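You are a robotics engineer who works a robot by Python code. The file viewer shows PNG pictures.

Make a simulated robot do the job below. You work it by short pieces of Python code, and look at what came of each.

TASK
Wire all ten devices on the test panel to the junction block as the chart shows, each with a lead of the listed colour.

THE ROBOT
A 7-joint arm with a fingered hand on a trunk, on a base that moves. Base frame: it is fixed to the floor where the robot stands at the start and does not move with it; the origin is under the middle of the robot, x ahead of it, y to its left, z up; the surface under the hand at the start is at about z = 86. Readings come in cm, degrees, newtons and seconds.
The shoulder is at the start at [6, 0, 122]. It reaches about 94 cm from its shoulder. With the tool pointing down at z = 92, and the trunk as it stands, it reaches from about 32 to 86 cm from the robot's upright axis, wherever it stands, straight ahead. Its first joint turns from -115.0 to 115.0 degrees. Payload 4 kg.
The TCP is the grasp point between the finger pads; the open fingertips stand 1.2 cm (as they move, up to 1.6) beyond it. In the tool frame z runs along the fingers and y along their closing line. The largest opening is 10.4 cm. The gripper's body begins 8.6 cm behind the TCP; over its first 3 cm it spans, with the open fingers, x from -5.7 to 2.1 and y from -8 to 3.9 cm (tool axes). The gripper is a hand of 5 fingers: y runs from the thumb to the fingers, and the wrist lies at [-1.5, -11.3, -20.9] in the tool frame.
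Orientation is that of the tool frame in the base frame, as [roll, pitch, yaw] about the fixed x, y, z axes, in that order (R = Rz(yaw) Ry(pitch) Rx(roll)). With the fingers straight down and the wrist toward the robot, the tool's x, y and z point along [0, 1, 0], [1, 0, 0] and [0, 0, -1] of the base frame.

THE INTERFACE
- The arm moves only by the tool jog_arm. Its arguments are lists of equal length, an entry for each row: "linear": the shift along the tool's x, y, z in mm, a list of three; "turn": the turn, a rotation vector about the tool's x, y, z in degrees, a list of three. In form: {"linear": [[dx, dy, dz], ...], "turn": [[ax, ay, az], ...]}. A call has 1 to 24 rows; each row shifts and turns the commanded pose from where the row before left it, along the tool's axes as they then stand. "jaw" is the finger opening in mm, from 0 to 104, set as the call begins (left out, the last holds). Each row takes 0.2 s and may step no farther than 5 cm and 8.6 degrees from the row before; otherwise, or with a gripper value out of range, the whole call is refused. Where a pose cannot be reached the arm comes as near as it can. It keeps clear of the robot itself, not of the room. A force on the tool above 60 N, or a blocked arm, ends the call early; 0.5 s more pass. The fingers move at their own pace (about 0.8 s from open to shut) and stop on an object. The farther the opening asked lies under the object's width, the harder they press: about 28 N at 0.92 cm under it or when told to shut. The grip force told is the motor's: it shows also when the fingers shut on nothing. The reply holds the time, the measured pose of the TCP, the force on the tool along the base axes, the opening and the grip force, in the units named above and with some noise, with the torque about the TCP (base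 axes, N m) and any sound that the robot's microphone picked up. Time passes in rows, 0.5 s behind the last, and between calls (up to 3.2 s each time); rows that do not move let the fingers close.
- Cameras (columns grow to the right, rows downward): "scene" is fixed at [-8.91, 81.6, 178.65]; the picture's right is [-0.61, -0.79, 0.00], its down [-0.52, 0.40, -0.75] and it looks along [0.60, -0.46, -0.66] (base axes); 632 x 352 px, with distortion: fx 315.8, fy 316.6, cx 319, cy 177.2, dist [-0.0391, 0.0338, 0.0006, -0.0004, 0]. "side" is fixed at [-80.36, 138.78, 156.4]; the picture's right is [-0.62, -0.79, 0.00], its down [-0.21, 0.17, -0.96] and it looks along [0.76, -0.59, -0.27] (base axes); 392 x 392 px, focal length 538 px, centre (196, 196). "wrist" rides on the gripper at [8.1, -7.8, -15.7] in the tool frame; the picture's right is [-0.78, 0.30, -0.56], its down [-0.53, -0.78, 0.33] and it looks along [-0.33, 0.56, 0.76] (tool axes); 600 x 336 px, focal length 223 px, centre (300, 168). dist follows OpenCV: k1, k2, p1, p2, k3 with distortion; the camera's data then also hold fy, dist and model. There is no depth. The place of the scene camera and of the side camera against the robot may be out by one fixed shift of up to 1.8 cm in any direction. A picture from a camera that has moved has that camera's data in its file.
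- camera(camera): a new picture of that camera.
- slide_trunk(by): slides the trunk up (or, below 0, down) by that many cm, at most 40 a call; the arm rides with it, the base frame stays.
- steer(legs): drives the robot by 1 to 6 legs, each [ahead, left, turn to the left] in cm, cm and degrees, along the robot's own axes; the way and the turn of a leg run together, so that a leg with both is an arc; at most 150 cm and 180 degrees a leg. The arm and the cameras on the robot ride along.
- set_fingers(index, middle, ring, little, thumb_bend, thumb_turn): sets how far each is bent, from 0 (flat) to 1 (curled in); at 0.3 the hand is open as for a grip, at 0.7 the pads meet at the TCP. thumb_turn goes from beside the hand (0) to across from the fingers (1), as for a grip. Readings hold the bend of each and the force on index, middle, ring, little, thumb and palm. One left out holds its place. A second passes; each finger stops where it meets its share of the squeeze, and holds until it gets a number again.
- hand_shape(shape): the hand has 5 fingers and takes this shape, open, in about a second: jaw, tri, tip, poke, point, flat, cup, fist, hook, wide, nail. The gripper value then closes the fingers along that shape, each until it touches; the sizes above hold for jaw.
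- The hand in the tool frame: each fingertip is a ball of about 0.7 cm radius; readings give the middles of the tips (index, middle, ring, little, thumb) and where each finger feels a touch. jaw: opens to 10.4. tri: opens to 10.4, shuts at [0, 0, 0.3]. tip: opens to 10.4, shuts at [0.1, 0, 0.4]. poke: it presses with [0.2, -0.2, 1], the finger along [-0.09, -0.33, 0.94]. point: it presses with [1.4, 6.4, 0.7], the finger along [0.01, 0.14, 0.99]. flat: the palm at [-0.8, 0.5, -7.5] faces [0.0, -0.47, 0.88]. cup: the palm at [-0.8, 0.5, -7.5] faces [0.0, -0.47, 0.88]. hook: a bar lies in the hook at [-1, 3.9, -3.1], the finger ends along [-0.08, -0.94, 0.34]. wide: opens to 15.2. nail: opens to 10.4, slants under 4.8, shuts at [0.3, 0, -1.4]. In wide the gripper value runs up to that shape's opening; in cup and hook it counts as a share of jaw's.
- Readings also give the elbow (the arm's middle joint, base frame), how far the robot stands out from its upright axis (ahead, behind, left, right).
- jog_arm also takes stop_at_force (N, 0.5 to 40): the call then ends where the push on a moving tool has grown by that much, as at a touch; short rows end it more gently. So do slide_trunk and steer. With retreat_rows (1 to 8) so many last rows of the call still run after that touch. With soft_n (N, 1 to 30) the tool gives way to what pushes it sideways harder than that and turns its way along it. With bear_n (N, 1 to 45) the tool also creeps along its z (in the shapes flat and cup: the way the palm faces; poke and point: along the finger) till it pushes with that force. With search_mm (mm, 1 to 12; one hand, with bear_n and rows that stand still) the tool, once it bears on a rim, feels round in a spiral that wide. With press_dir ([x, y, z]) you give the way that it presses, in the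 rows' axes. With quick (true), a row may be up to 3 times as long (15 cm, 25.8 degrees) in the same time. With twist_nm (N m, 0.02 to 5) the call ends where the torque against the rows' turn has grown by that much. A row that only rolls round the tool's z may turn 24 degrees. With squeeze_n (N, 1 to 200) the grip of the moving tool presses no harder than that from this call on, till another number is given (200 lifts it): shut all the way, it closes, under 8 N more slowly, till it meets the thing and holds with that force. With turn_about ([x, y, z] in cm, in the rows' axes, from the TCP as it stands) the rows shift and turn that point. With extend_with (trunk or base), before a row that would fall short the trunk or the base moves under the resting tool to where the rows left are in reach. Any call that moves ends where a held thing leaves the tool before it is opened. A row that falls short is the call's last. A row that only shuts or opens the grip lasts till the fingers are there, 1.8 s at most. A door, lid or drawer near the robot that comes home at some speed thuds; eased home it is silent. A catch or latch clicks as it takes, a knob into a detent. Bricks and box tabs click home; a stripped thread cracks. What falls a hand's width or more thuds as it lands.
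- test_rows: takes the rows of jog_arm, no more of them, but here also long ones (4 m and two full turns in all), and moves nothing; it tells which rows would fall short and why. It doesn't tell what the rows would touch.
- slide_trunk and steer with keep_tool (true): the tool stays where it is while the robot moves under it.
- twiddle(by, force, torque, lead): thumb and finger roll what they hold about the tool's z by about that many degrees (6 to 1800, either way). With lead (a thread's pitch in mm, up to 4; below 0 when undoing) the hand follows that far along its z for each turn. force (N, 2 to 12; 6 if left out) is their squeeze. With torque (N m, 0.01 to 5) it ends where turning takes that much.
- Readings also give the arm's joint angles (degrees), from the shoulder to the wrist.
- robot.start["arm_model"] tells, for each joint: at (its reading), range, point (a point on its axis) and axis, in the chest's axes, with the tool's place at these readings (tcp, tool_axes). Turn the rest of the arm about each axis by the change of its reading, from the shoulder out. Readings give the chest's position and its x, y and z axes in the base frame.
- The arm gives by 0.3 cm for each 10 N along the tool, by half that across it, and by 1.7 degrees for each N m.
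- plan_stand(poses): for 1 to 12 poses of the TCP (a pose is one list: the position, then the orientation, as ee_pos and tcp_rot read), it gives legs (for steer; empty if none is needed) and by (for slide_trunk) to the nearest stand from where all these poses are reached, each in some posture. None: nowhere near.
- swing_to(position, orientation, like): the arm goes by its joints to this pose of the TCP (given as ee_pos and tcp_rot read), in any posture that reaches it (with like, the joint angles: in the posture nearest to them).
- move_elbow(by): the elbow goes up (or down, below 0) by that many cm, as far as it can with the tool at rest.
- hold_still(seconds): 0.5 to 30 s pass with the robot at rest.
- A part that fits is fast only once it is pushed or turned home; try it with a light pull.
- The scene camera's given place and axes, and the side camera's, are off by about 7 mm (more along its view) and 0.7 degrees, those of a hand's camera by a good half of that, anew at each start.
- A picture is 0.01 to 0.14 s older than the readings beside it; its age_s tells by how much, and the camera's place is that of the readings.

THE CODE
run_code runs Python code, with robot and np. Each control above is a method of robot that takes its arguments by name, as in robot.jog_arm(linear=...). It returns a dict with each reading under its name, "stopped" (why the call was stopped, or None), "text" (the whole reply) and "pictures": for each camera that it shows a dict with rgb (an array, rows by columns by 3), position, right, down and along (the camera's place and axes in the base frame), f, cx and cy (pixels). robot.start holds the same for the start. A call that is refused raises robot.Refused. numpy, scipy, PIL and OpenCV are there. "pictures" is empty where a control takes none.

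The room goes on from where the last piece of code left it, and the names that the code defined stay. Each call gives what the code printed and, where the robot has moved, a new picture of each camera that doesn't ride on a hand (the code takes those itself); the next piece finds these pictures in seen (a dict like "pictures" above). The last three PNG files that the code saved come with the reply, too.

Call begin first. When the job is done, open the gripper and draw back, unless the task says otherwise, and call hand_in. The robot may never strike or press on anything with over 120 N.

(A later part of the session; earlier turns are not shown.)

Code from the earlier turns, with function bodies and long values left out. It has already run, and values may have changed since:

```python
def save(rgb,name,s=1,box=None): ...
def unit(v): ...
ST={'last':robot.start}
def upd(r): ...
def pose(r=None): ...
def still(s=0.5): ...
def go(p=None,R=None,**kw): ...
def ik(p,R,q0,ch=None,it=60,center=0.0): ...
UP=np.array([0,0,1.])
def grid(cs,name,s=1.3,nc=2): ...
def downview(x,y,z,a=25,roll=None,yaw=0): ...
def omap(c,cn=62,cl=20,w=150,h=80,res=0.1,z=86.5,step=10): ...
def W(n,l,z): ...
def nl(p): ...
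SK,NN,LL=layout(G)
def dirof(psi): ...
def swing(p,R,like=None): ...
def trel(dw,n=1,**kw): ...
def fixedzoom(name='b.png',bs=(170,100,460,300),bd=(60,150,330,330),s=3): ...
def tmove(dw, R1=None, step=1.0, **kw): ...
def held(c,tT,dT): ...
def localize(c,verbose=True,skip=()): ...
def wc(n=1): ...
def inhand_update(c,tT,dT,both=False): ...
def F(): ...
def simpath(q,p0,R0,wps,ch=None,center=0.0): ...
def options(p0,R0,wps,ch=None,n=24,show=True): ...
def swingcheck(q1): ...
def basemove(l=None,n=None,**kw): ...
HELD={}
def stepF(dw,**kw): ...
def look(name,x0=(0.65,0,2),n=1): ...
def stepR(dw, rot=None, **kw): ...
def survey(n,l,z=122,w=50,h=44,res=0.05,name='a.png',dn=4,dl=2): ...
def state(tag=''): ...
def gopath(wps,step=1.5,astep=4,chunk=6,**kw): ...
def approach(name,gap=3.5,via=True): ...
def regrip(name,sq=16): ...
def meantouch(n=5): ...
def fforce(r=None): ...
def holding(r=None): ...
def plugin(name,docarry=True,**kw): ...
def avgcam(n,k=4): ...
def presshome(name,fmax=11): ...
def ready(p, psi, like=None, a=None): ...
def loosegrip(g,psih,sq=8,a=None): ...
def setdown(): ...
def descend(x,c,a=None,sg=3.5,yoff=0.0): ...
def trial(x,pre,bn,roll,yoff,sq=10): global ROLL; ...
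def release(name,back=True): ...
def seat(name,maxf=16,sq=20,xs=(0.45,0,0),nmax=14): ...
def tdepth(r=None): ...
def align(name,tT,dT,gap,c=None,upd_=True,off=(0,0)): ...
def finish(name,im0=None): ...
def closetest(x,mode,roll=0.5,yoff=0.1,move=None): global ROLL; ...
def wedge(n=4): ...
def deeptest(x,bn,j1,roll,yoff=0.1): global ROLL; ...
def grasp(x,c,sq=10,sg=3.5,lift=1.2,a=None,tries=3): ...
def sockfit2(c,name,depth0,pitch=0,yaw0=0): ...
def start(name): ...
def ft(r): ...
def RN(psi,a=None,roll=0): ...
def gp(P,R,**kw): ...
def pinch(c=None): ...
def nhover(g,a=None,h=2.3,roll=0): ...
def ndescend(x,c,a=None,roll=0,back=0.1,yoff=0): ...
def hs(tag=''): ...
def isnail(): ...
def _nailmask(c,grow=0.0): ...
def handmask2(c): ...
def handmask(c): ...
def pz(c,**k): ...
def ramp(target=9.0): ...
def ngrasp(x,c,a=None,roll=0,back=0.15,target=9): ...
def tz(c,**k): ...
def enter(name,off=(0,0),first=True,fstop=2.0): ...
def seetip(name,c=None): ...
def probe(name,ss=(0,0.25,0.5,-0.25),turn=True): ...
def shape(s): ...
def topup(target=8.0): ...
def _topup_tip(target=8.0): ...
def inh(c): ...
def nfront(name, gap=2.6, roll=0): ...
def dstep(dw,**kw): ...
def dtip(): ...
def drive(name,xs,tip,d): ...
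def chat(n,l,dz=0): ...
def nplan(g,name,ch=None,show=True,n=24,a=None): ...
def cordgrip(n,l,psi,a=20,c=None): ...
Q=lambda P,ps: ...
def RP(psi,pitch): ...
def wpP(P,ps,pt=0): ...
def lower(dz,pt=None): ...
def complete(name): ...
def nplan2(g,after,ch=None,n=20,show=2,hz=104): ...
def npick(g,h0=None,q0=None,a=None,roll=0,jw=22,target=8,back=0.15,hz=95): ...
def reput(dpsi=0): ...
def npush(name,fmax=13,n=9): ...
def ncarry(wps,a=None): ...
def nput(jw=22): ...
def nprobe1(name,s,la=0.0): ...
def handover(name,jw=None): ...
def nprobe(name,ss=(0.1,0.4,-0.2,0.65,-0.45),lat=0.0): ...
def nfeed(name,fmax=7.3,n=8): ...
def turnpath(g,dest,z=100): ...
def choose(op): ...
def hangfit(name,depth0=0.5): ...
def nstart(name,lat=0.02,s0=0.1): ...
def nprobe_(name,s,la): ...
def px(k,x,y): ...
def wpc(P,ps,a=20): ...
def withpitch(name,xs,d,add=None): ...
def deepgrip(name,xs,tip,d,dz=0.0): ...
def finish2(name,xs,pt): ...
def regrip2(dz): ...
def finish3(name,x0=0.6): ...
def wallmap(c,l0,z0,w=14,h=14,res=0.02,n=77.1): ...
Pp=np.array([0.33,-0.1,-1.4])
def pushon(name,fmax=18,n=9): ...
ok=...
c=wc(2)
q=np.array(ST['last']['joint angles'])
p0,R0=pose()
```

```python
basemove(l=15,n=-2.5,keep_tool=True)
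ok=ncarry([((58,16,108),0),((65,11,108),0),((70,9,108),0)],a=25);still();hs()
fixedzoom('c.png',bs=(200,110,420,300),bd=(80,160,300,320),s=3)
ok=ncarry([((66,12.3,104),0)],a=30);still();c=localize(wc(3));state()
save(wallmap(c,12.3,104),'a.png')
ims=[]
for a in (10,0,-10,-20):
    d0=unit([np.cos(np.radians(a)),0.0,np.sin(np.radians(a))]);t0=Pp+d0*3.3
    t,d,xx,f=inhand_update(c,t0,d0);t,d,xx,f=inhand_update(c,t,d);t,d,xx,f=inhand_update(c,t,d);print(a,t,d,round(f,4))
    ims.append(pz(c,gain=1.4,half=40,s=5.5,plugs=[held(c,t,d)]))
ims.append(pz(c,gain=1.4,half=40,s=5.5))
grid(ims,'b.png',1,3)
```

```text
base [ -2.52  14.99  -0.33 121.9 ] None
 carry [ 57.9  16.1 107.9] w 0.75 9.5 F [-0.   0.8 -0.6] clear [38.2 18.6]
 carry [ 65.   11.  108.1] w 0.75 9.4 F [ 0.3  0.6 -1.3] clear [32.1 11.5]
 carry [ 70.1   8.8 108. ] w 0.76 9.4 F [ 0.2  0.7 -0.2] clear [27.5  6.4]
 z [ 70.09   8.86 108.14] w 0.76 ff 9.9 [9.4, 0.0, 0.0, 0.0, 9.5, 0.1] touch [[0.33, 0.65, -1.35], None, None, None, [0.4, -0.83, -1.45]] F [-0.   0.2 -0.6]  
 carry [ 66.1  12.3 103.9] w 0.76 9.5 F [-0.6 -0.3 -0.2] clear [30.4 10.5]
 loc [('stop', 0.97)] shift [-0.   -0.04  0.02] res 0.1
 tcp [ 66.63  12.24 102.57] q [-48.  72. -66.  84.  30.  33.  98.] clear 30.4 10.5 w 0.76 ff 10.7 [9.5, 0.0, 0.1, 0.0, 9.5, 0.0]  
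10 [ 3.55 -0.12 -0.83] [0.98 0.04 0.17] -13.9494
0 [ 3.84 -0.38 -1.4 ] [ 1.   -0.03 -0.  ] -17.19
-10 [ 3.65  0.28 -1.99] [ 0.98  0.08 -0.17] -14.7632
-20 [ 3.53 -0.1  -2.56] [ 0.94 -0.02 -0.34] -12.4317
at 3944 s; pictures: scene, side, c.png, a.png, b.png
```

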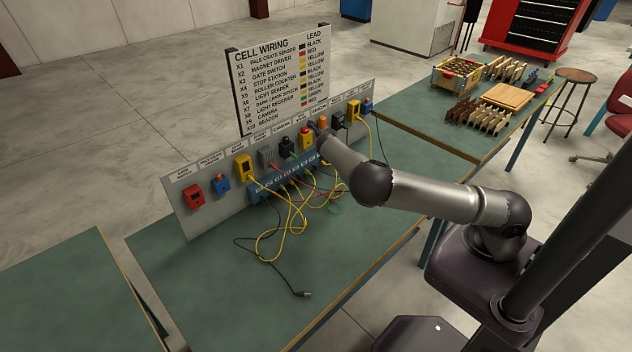

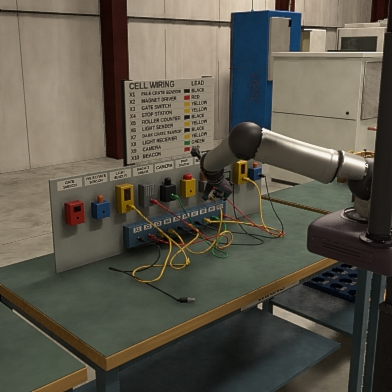

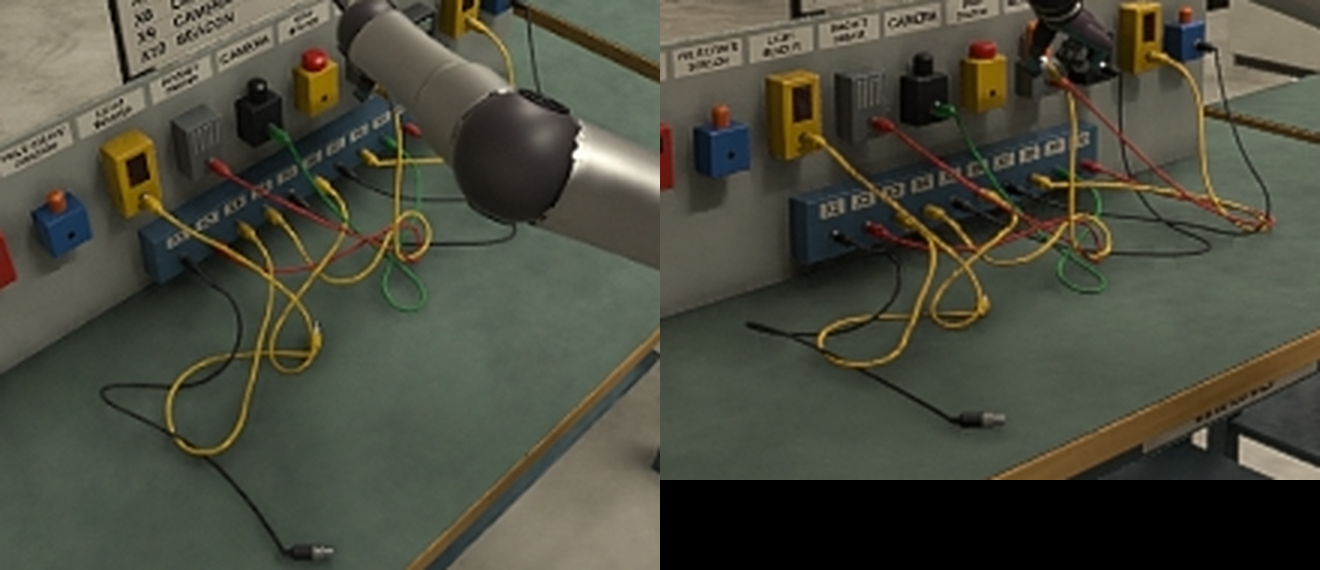

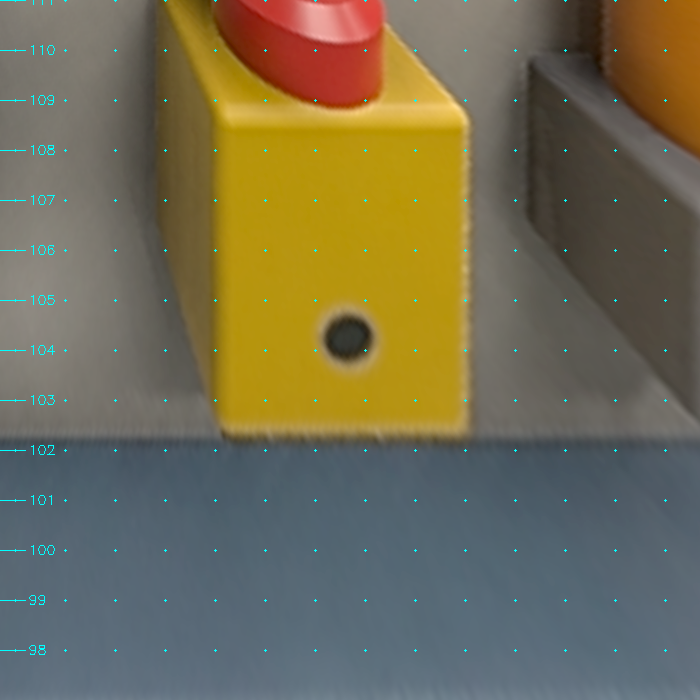

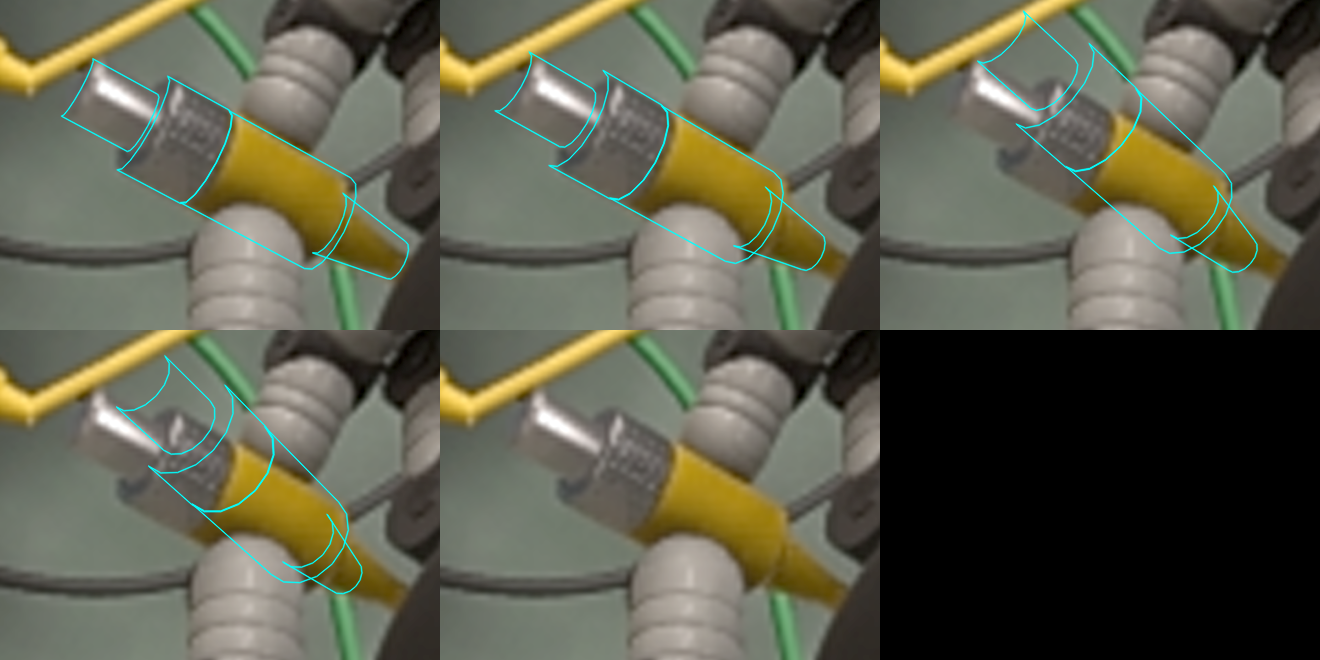

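```python
def level(name,z0=99.6,n0=74.85,z1=101.85):
    l=nl(SK[name])[1];R=RN(0,30)
    ok=gopath([wpc((68,l,z0),0,30),wpc((72.5,l,z0),0,30)],step=1.0)
    r=gp(W(n0,l,z0),R,step=0.4,stop_at_force=2.5);still();hs();state();ims=[pz(wc(1),gain=1.4,half=45,s=3.6)]
    if r['stopped']: grid(ims,'a.png',1,4);return False
    zc=pinch()[2];nc=pinch()@NN
    while zc<z1-0.02:
        dz=min(0.3,z1-zc);zc+=dz;dn=-0.04 if zc>100.4 else 0
        r,f_=stepF(UP*dz+NN*dn);print(nl(pinch()).round(2),f_,r['finger forces'][0],r['gripper_width'])
        ims.append(pz(wc(1),gain=1.4,half=45,s=3.6))
        if f_[2]<-3.5 or not holding(): break
    grid(ims,'a.png',1,5);return True
level('stop')
```

```text
z [74.8  12.32 99.66] w 0.76 ff 9.9 [9.5, 0.0, 0.0, 0.0, 9.5, 0.0] touch [[0.41, 0.58, -1.2], None, None, None, [0.37, -0.92, -1.38]] F [-0.2  0.1 -0.1]  
 tcp [75.33 12.26 98.31] q [-35.  83. -66.  59.  30.  41. 105.] clear 21.6 1.8 w 0.76 ff 9.9 [9.5, 0.0, 0.0, 0.0, 9.5, 0.0]  
[75.02 12.44 99.89] [-0.2   0.11  0.09] 9.5 0.76
[ 74.86  12.47 100.38] [ 0.43  0.26 -0.29] 9.5 0.76
[ 74.86  12.46 100.62] [-0.11  0.02 -1.15] 9.4 0.75
[ 74.84  12.46 100.96] [-0.51  0.04 -1.61] 9.7 0.77
[ 74.79  12.32 101.13] [-0.54  0.31 -1.89] 19.2 0.72
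[ 74.8   12.59 101.47] [-0.44 -0.17 -1.92] 10.0 0.7
[ 74.7   12.39 101.74] [-0.05 -0.28 -1.9 ] 10.3 0.71
[ 74.59  12.42 101.91] [ 0.24 -0.05 -2.12] 11.1 0.71
at 3959 s; pictures: scene, side, a.png
```

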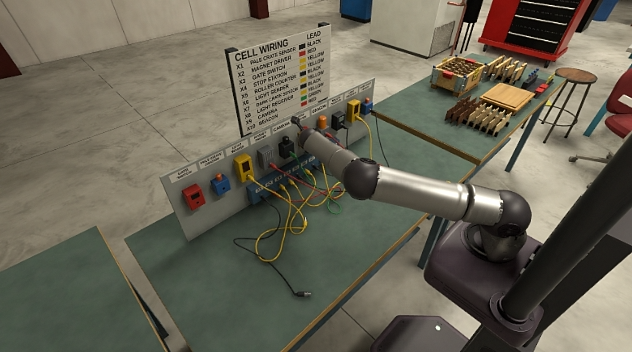

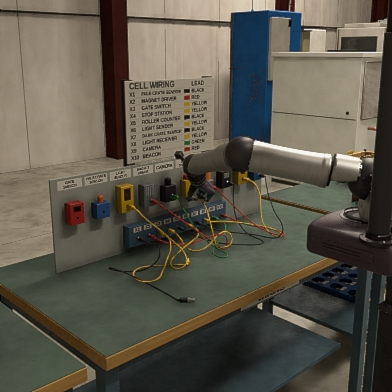

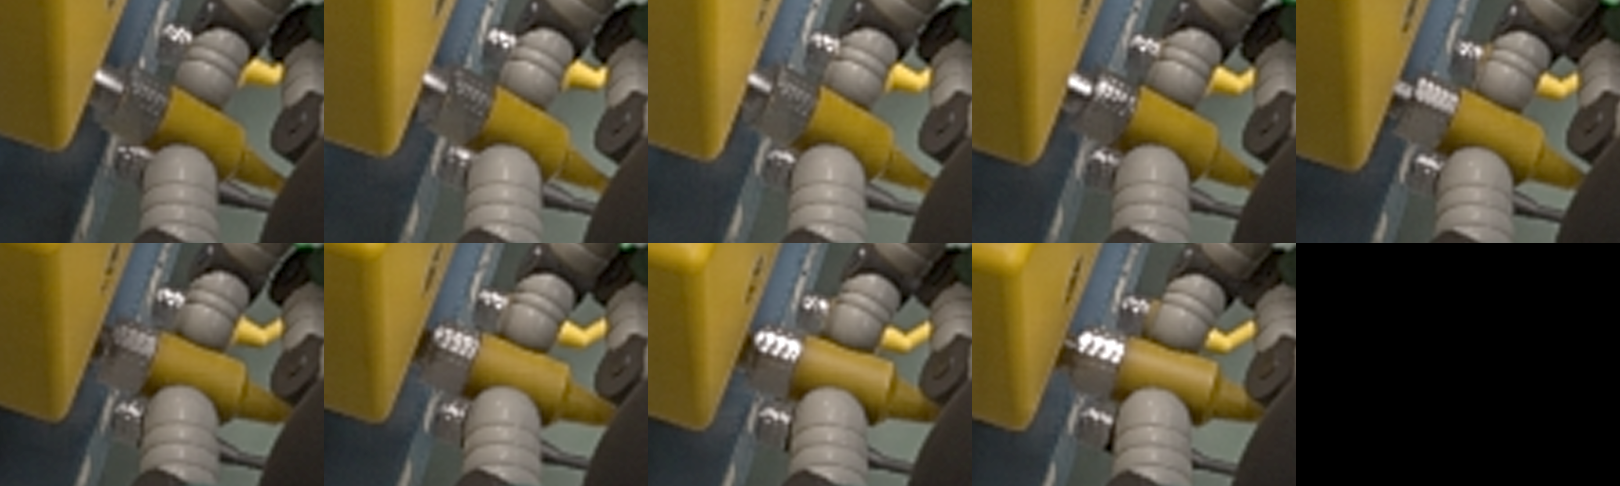

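```python
r,f_=stepF(UP*0.15);print(f_)
def unlevel(angles=(35,30,25,20)):
    r,f_=stepF(UP*-0.5);trel(NN*-2.5,4);still();tmove(NN*-1.0+UP*2.5,step=0.6);still();c=wc(3);hs();ims=[];out={}
    for a in angles:
        d0=unit([np.cos(np.radians(a)),-0.04,np.sin(np.radians(a))]);t0=Pp+d0*3.3
        t,d,xx,f=inhand_update(c,t0,d0);t,d,xx,f=inhand_update(c,t,d);t,d,xx,f=inhand_update(c,t,d);print(a,t,d,round(f,4));out[a]=(t,d,f)
        ims.append(pz(c,gain=1.4,half=40,s=5.5,plugs=[held(c,t,d)]))
    ims.append(pz(c,gain=1.4,half=40,s=5.5));grid(ims,'b.png',1,3);return out
out=unlevel()
```

```text
[-0.32 -0.02 -2.32]
 z [ 71.11  12.4  104.08] w 0.74 ff 10.0 [9.6, 0.0, 0.0, 0.1, 9.3, 0.0] touch [[0.24, 0.59, -1.32], None, None, None, [0.27, -0.82, -1.27]] F [ 0.2  0.4 -0.6]  
35 [ 2.88 -0.28  0.39] [0.82 0.01 0.57] -13.5766
30 [ 3.09 -0.4   0.19] [ 0.87 -0.03  0.5 ] -14.0712
25 [ 3.26 -0.52 -0.03] [ 0.9  -0.07  0.42] -14.7605
20 [ 3.4   0.03 -0.28] [0.94 0.05 0.34] -14.8935
at 3965 s; pictures: scene, side, b.png
```

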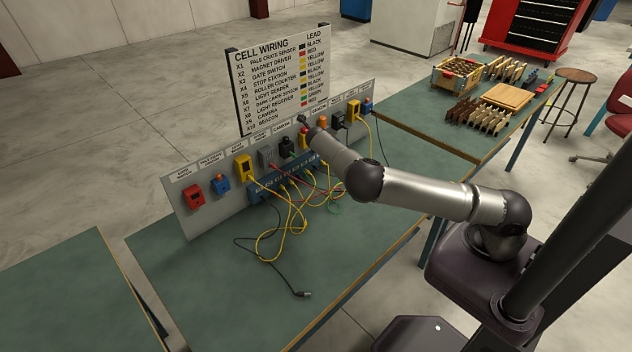

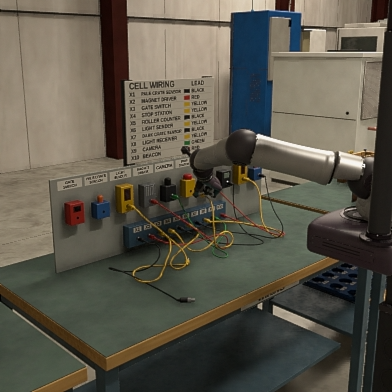

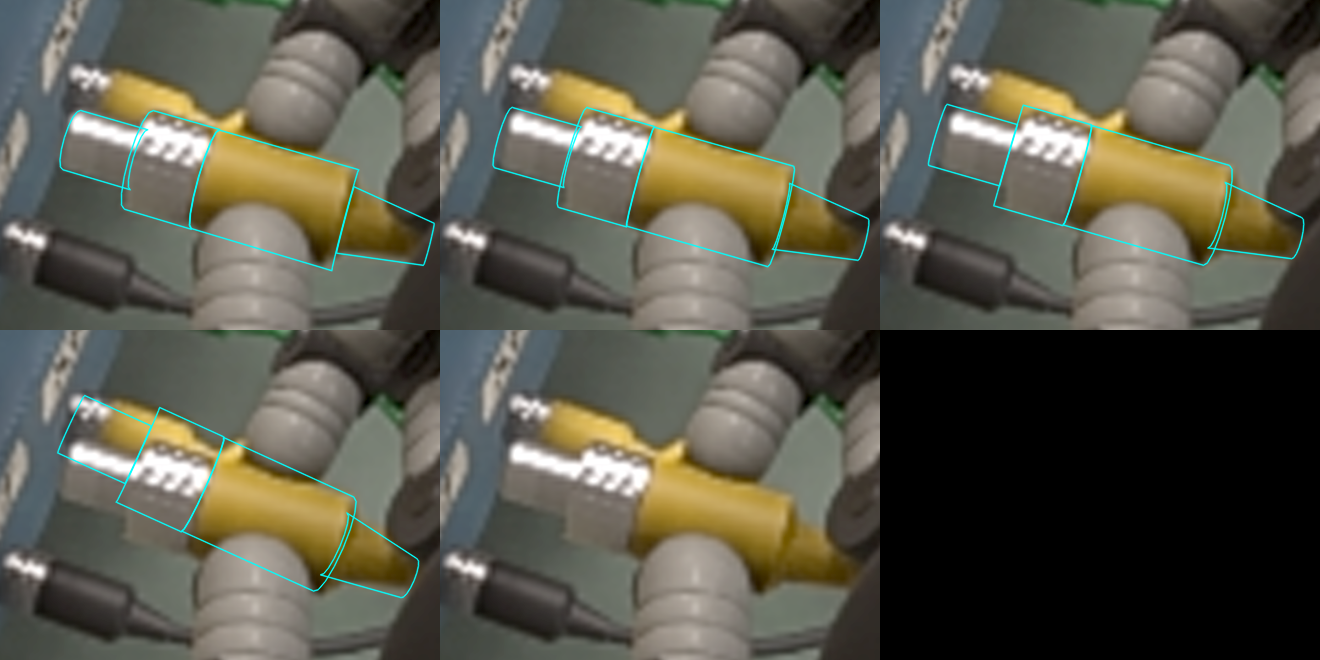

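```python
HELD.update(t=out[30][0],d=out[30][1])
ok=nstart('stop',s0=0.05);state()
```

```text
front: tip [-3.16  0.23 -0.01] yaw 0.7 F [-0.1  0.  -0.2] 5.4
 loc [('stop', 0.97)] shift [0.05 0.03 0.  ] res 0.1
  front: tip [-2.61 -0.19 -0.11] yaw -0.1 F [-0.3 -0.4 -0.1] 5.4
  probe 0.05 steps 6 tip [ 0.37 -0.04 -0.12] across 0.01 yaw -1.5 [[-1.4, 0.1, -0.7], [-2.0, 0.2, -0.2], [-3.9, -0.2, -0.5]] 8.1 0.79
  feed: pinch [-2.76 -0.21 -0.17] tip [ 0.44  0.04 -0.03] yaw 0.7 F [-5.55  0.7  -0.84] 9.1 9.4 0.79 
  feed: pinch [-2.63 -0.21 -0.08] tip [0.58 0.09 0.06] yaw 0.2 F [-4.7   0.03 -1.44] 9.1 9.1 0.79 
  feed: pinch [-2.5  -0.18  0.01] tip [0.65 0.16 0.1 ] yaw 1.6 F [-6.42  0.14 -1.15] 9.4 9.4 0.79 
  feed: pinch [-2.37 -0.18  0.05] tip [0.69 0.14 0.11] yaw 1.2 F [-7.64  0.47 -1.05] 9.7 9.7 0.8 
started True
 tcp [ 75.18  12.08 102.85] q [-36.  81. -69.  58.  30.  46. 105.] clear 22.9 1.9 w 0.8 ff 9.6 [9.7, 0.0, 0.0, 0.0, 9.7, 0.0]
at 3981 s; pictures: scene, side, a.png
```

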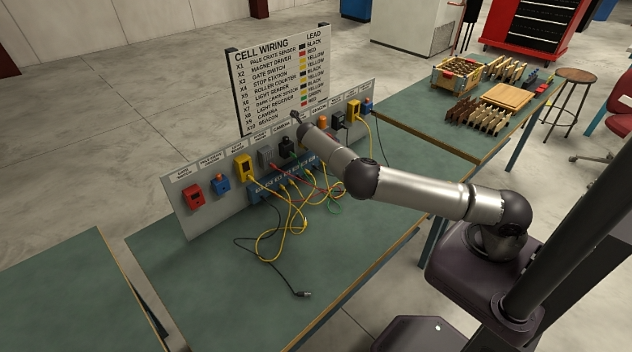

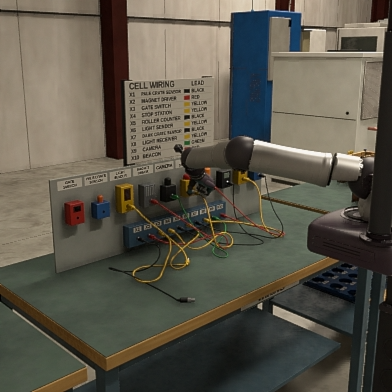

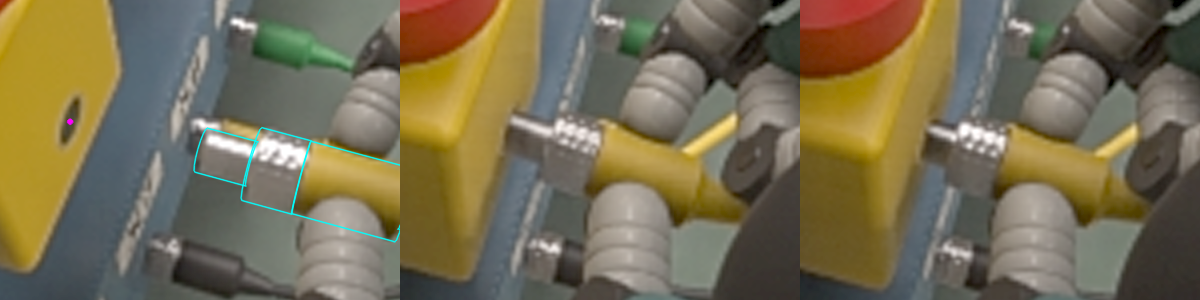

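```python
xs,tip,d,ims=handover('stop');save(np.vstack(ims),'a.png',1.5)
c=wc(2);save(c['rgb'],'b.png',1.6)
```

```text
open [0.1, 0.1, 0.1, 0.1, 0.0, 0.0] 2.11 None 
no sockets
no sockets
   hang: views [0.44 0.02 3.47] [0.51 0.   0.39] pitch -9.1 yaw -0.2 -> [0.38 0.   1.74]
at 3994 s; pictures: scene, side, a.png, b.png
```

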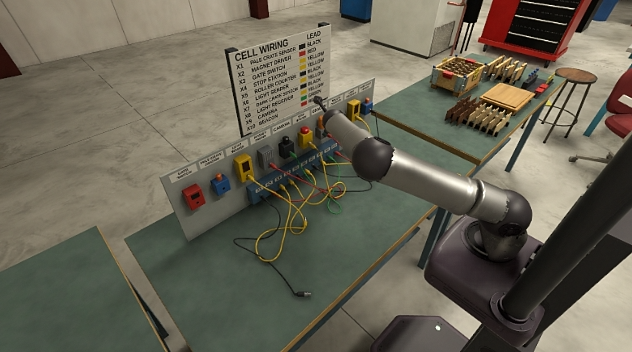

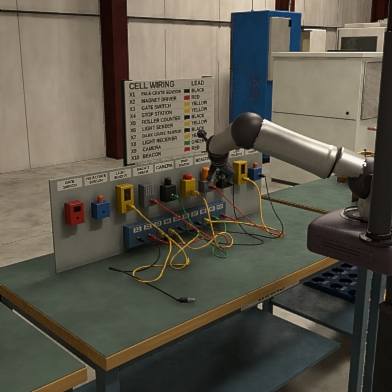

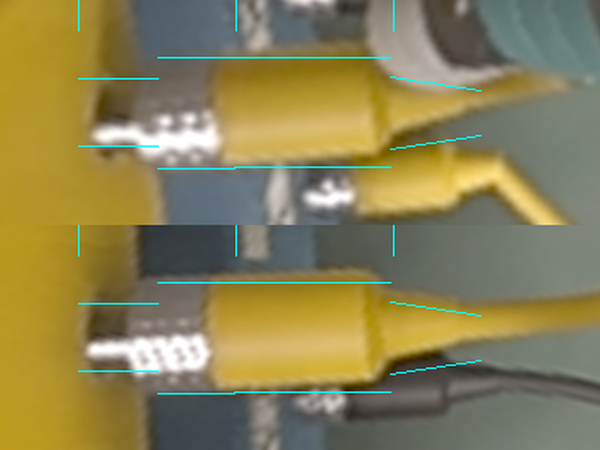

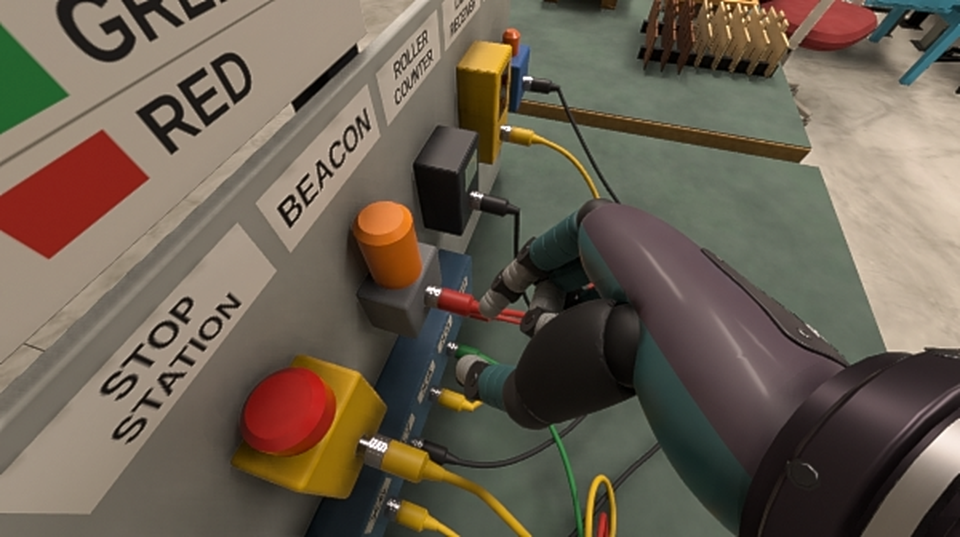

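```python
xs=np.array([0.55,0.02,-0.6]);d=unit(dirof(xs[2])+UP*np.tan(np.radians(1.2)));tip=SK['stop']+d*xs[0]
ok=deepgrip('stop',xs,tip,d);still();print(ok,F(),tdepth())
c,x_,fun,pm=look('stop',(0.55,0,0),2);print(x_,pm);save(np.hstack([tz(c,gain=1.6,half=50,s=5)]),'a.png')
```

```text
no sockets
no sockets
   deep grip w 1.45 [9.6, 0.0, 0.0, 0.2, 8.2, 0.0] (array([0.29, 0.25]), array([0.26, 0.22])) [-0.42 -0.94  0.26]
True [ 1.02 -0.33 -1.02] (array([0.31, 0.25]), array([0.24, 0.22]))
no sockets
[ 0.51  0.09 -1.67] [-2.97  0.12 -0.13]
at 4005 s; pictures: scene, side, a.png
```

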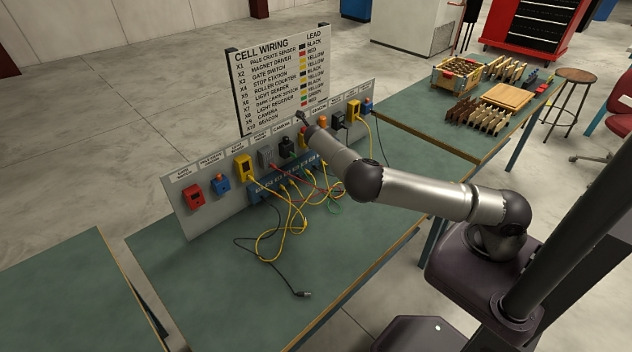

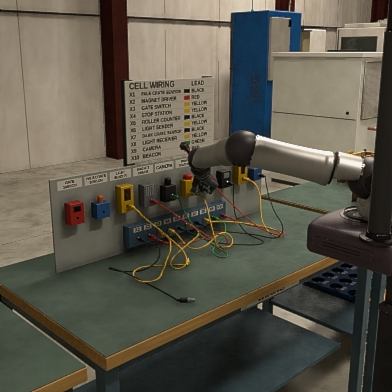

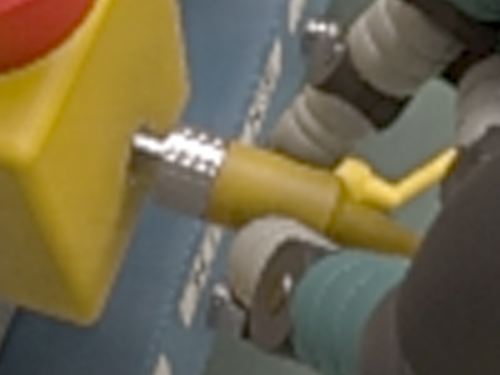

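```python
r,f_=stepF(UP*0.1+NN*0.1);print(f_)
ok,st=seat('stop',xs=x_,maxf=16)
if st: grid(st,'b.png',0.75,5)
if ok: save(release('stop'),'a.png',1.2)
print(ok);state()
```

```text
[-0.96 -0.67 -1.01]
no sockets
   seen [0.72 0.   0.9 ] pinch [-2.68 -0.1   0.06] | push 0.24 [-9.01 -0.08 -0.03] 16.9  
no sockets
   seen [ 0.64  0.01 -1.29] pinch [-2.61 -0.02 -0.04] | push 0.24 [-13.01   0.65   0.37] 16.6  
no sockets
   seen [ 0.75 -0.06  0.39] pinch [-2.42 -0.15  0.03] | push 0.24 [-11.31   0.37  -0.24] 17.0 snap 
no sockets
   seen [ 1.12  0.04 -0.51] pinch [-2.25  0.06  0.14] | push 0.2 [-13.49   0.28  -0.14] 17.5  
no sockets
 released; depth fit [ 1.16 -0.01 -0.39]   
True
 tcp [ 71.91  12.51 107.49] q [-44.  75. -71.  71.  29.  42. 106.] clear 27.8 5.3 w 2.35 ff 0.0 [0.0, 0.0, 0.1, 0.0, 0.0, 0.0]
at 4020 s; pictures: scene, side, b.png, a.png
```

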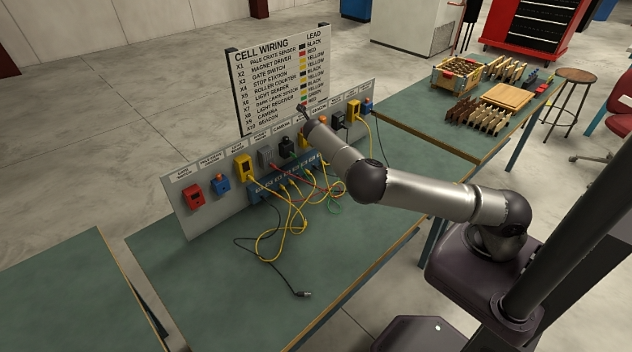

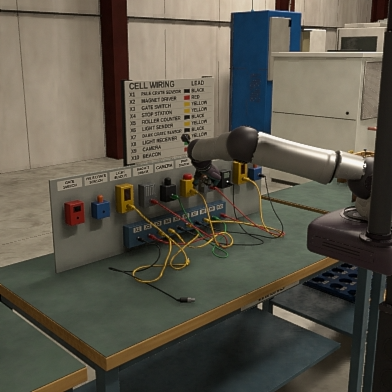

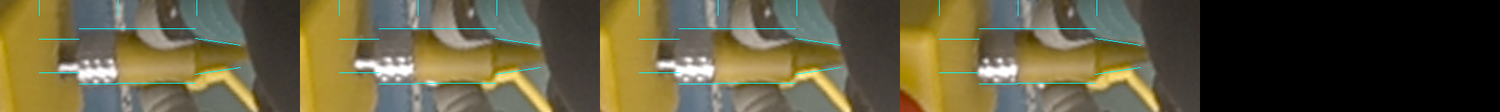

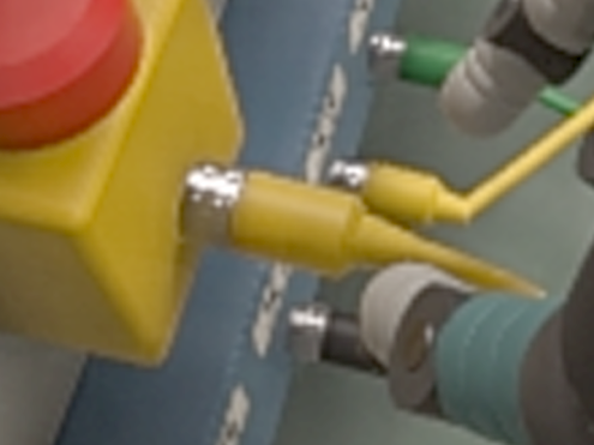

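```python
tmove(UP*5-NN*5,step=1.5);go(W(54,14,118),step=2)
q1=np.array([-10,25,5,105,115,-50,-15.]);print(swingcheck(q1))
p,R=pose();swing(p,R,q1);state()
basemove(n=-8,l=44)
c=survey(48,50,z=128,w=56,h=48,res=0.045,dn=7,dl=-3);cS=c
save(c['rgb'],'b.png',2)
```

```text
(np.float64(40.393502405982964), np.float64(13.365779521812517), np.float64(109.94609757652074), np.float64(63.942104104193895))
 tcp [ 53.84  13.95 117.81] q [-12.  19.   7. 107. 117. -58. -18.] clear 44.7 24.6 w 2.35 ff 0.2 [0.0, 0.1, 0.0, 0.1, 0.0, 0.1]  
base [ -7.9   44.03  -0.42 121.96] None
survey tcp [ 51.89  46.84 108.94] q [  9.  30.  18. 101. 145. -36. -45.] clear 44.6 22.3 w 2.35 ff 0.1 [0.0, 0.1, 0.0, 0.0, 0.1, 0.0]
at 4032 s; pictures: scene, side, a.png, b.png
```

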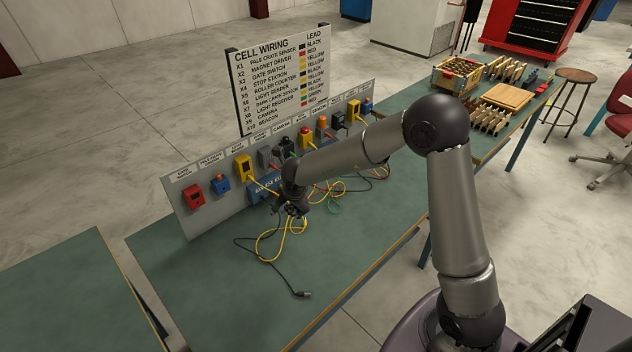

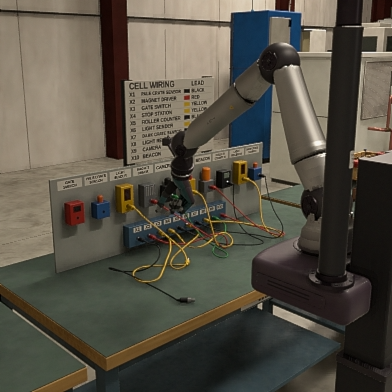

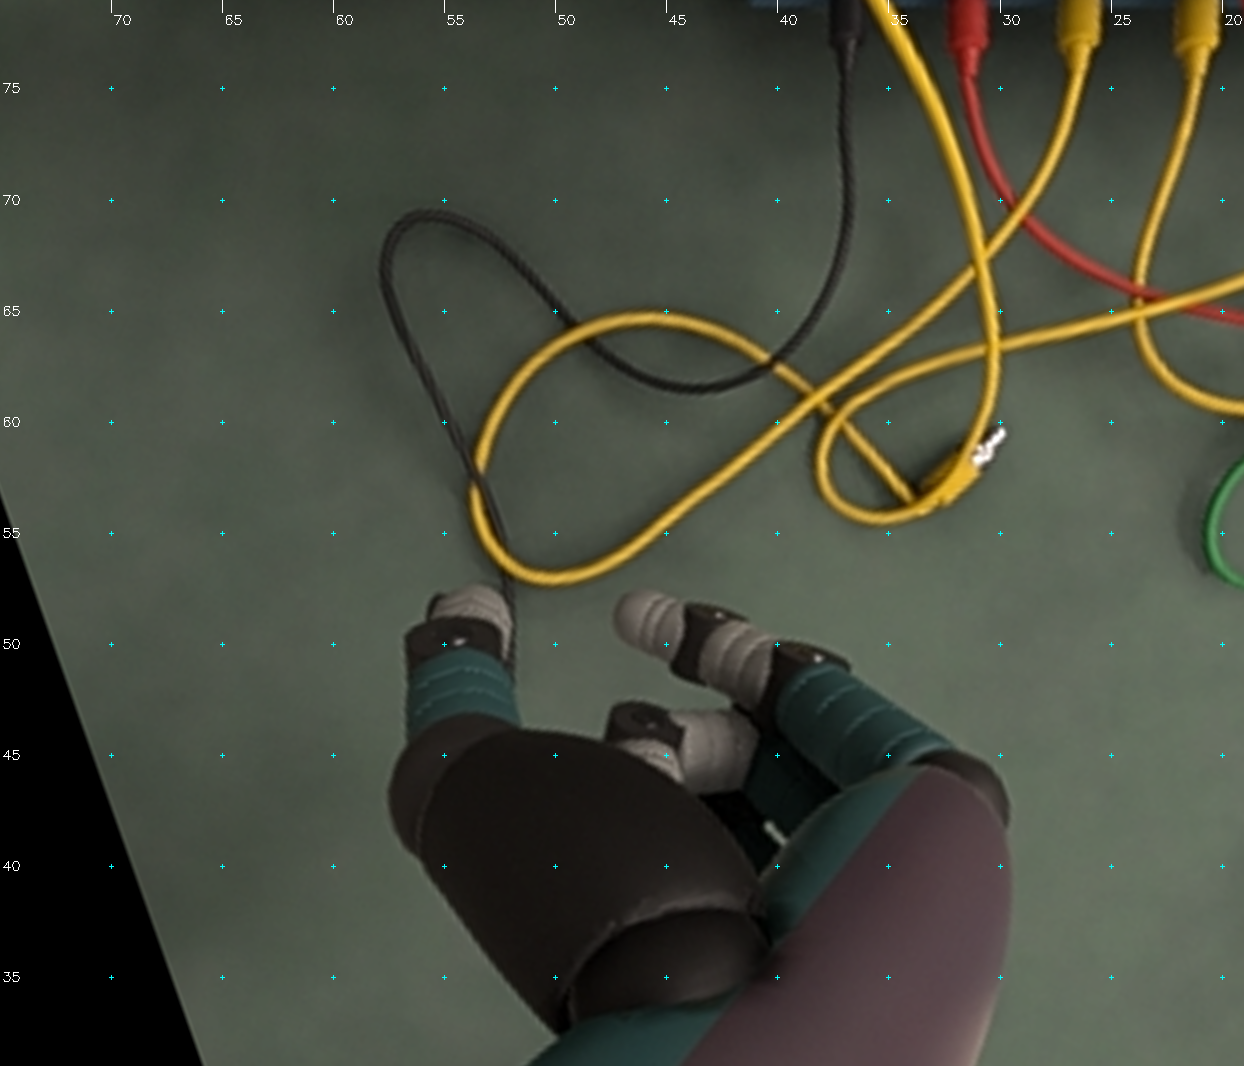

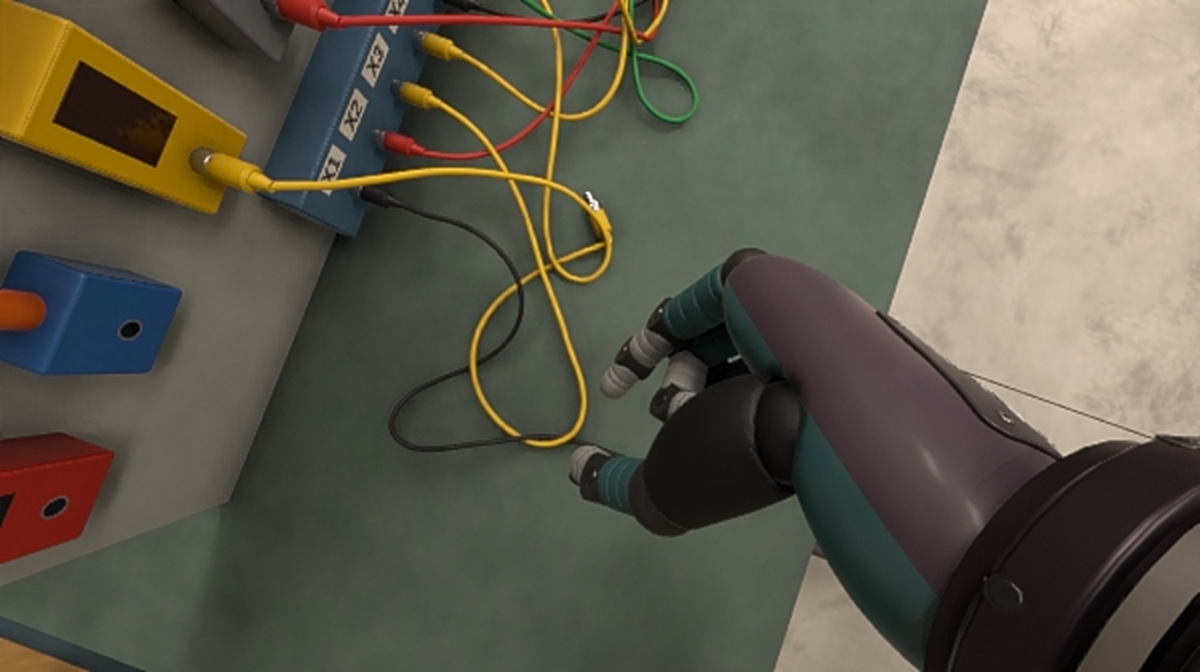

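```python
im1=omap(cS,60,46,36,26,0.04,86.3,5)
go(*downview(52,66,116,25,30));still();c2=wc(2);state()
im2=omap(c2,60,46,36,26,0.04,86.3,5)
save(np.hstack([im1,im2]),'a.png');save(c2['rgb'],'b.png',2);print(nl(cS['position']),nl(c2['position']))
```

```text
tcp [57.43 62.36 96.58] q [-15.  54.  11.  82. 138. -37. -24.] clear 36.1 10.0 w 2.35 ff 0.0 [0.0, 0.0, 0.0, 0.0, 0.0, 0.1]  
[ 53.12  44.71 127.82] [ 58.65  60.44 115.64]
at 4034 s; pictures: scene, side, a.png, b.png
```

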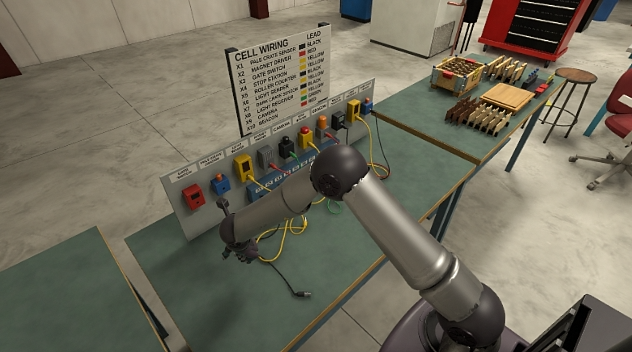

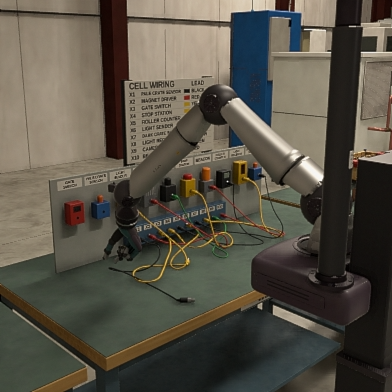

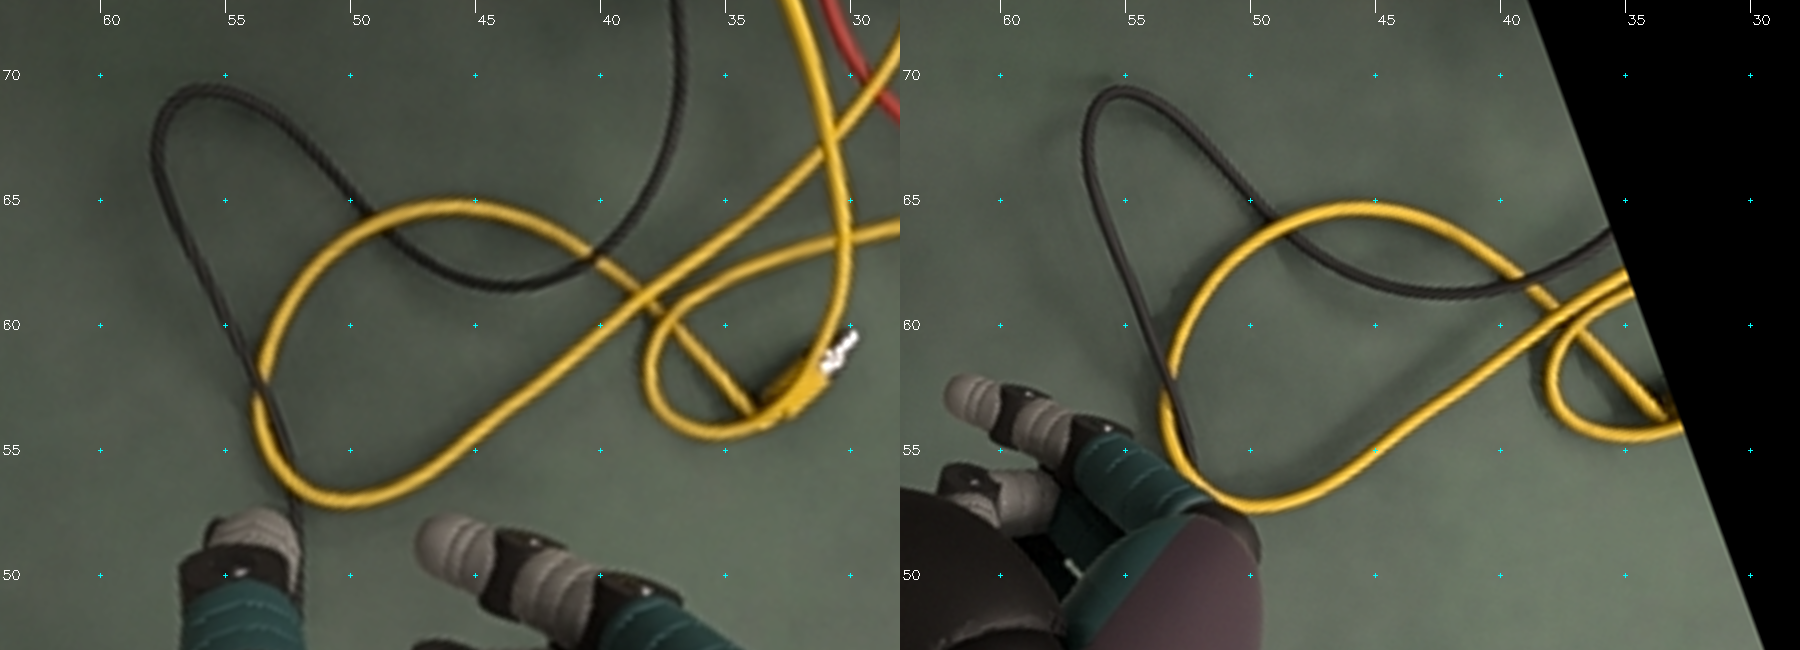

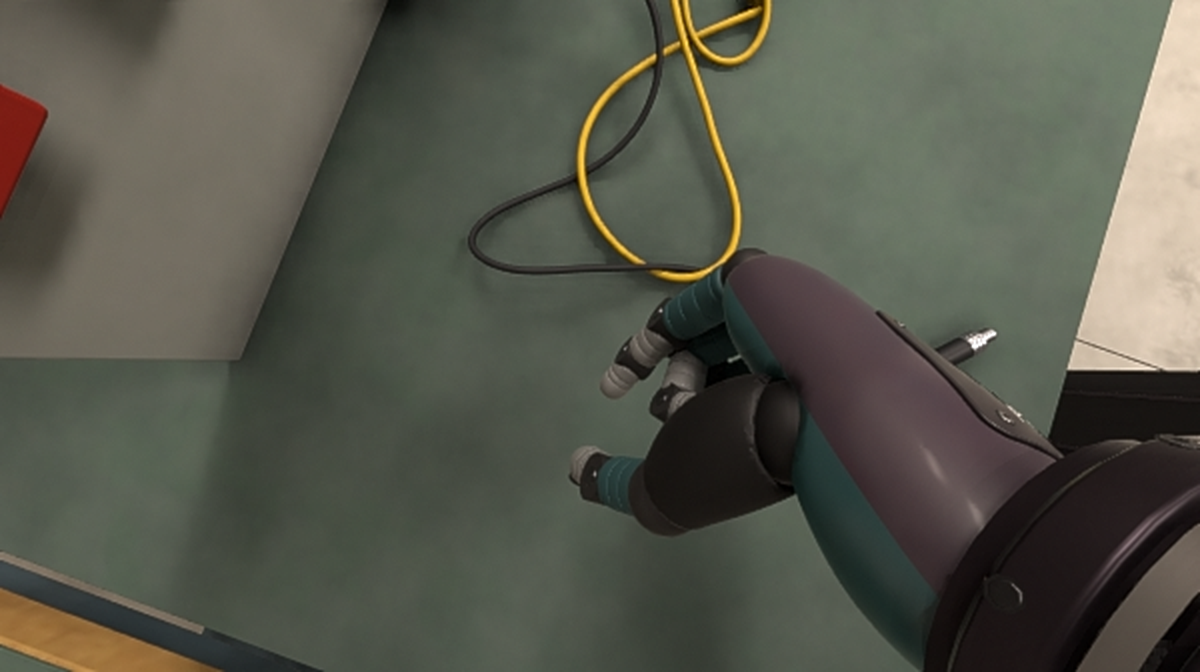

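```python
wps=[wpc((62.3,51.5,92),-42,16),wpc((62.3,51.5,86.8),-42,16),wpc((60,52,101),-42),wpc((55,52,111),-25),wpc((51,52,112),30),wpc((49,52,112),90),wpc((48,42,90),90)]
p0,R0=wpc((58,54,104),-42,16)
for bn,bl in [(-8,44),(-6,50),(-6,58),(-3,50),(-3,58),(-3,66)]:
    print(bn,bl);op=options(p0,R0,wps,chat(bn,bl),n=20,show=False)
    for s_ in op[:3]: print('  ',s_['q0'].round(0),'->',s_['q'].round(0),{k:round(float(v),2) for k,v in s_.items() if k not in('q','q0')})
```

```text
-8 44
   [-37.  82. -67.  36.  31. 100. 140.] -> [ 44.  66.  36. 105. -12. -10. -16.] {'margin': 0.0, 'err': 0.42, 'arm': 14.61, 'hand': -0.96, 'elbow': 112.26, 'trav': 309.27, 'score': -211.89}
   [-27.  73. -22.  36. -10.  98. 154.] -> [ 29.  59.  18. 105. -52. -19.  37.] {'margin': 0.0, 'err': 0.43, 'arm': 11.63, 'hand': -1.7, 'elbow': 110.61, 'trav': 295.63, 'score': -221.25}
   [ -39.   90.  -90.   36. -127. -105.  -46.] -> [  46.   67.   37.  104. -164.   10. -172.] {'margin': 0.0, 'err': 0.93, 'arm': 16.95, 'hand': 1.58, 'elbow': 113.56, 'trav': 361.06, 'score': -468.44}
-6 50
   [-38.  75. -57.  53.  19.  88. 137.] -> [ 55.  67.  38. 105. -38.  -5.   1.] {'margin': 22.29, 'err': 0.0, 'arm': 18.59, 'hand': 0.97, 'elbow': 117.62, 'trav': 279.55, 'score': 26.55}
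   [  -2.   67.   34.   53.  122. -100.  -10.] -> [  41.   60.   21.  105.  111.   18. -135.] {'margin': 16.69, 'err': 0.0, 'arm': 19.0, 'hand': 0.97, 'elbow': 119.65, 'trav': 272.61, 'score': 23.6}
-6 58
   [-35.  75. -62.  58.  22.  82. 129.] -> [ 68.  74.  47.  97. -29.   8. -20.] {'margin': 30.55, 'err': 0.0, 'arm': 18.84, 'hand': 0.97, 'elbow': 118.24, 'trav': 275.09, 'score': 35.77}
   [-22.  63. -27.  58. -11.  80. 145.] -> [ 72.  79.  54.  97. -61.  13.   7.] {'margin': 23.34, 'err': 0.0, 'arm': 19.24, 'hand': 0.97, 'elbow': 122.08, 'trav': 267.12, 'score': 33.34}
   [  7.  65.  34.  58. 120. -96. -14.] -> [  75.   83.   59.   97.  106.  -18. -166.] {'margin': 6.34, 'err': 0.0, 'arm': 18.88, 'hand': 0.97, 'elbow': 121.73, 'trav': 252.55, 'score': 16.45}
-3 50
   [-43.  72. -58.  62.  19.  84. 136.] -> [ 55.  64.  34. 110. -48. -10.  12.] {'margin': 27.74, 'err': 0.0, 'arm': 19.61, 'hand': 0.97, 'elbow': 120.17, 'trav': 280.62, 'score': 35.18}
   [  0.  63.  35.  62. 124. -98.  -5.] -> [  41.   58.   18.  110.  116.   22. -141.] {'margin': 19.48, 'err': 0.0, 'arm': 17.7, 'hand': 0.97, 'elbow': 123.61, 'trav': 269.86, 'score': 31.34}
   [ -48.   90.  -91.   62. -129.  -95.  -59.] -> [  62.   69.   41.  108. -164.    5. -172.] {'margin': 0.0, 'err': 1.17, 'arm': 16.91, 'hand': 0.97, 'elbow': 113.43, 'trav': 331.8, 'score': -588.68}
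-3 58
   [-41.  77. -71.  68.  30.  80. 123.] -> [ 72.  72.  46. 102. -25.   6. -26.] {'margin': 31.42, 'err': 0.0, 'arm': 18.91, 'hand': 0.97, 'elbow': 118.42, 'trav': 277.9, 'score': 36.77}
   [  9.  61.  34.  68. 121. -93. -10.] -> [  79.   82.   58.  102.  103.  -16. -164.] {'margin': 8.34, 'err': 0.0, 'arm': 17.79, 'hand': 0.97, 'elbow': 125.07, 'trav': 250.77, 'score': 22.66}
   [ -43.   92.  -93.   68. -127.  -90.  -68.] -> [  73.   75.   48.   92. -164.  -19. -172.] {'margin': 0.0, 'err': 1.38, 'arm': 16.64, 'hand': 0.97, 'elbow': 112.75, 'trav': 327.98, 'score': -691.16}
-3 66
   [-34.  76. -69.  70.  28.  74. 117.] -> [ 78.  76.  49.  91. -19.  18. -39.] {'margin': 33.87, 'err': 0.0, 'arm': 19.05, 'hand': 0.97, 'elbow': 118.77, 'trav': 268.86, 'score': 39.86}
   [ 17.  59.  34.  70. 118. -89. -15.] -> [  91.  106.   81.   91.   95.  -45. -172.] {'margin': 0.0, 'err': 0.15, 'arm': 18.09, 'hand': 0.97, 'elbow': 112.56, 'trav': 268.05, 'score': -77.43}
   [ -36.   93.  -95.   70. -124.  -85.  -76.] -> [  31.  150. -147.   88.   33. -103. -172.] {'margin': 0.0, 'err': 0.92, 'arm': 3.29, 'hand': 0.97, 'elbow': 91.65, 'trav': 321.27, 'score': -495.76}
at 4034 s; pictures: none, as the robot has not moved
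```

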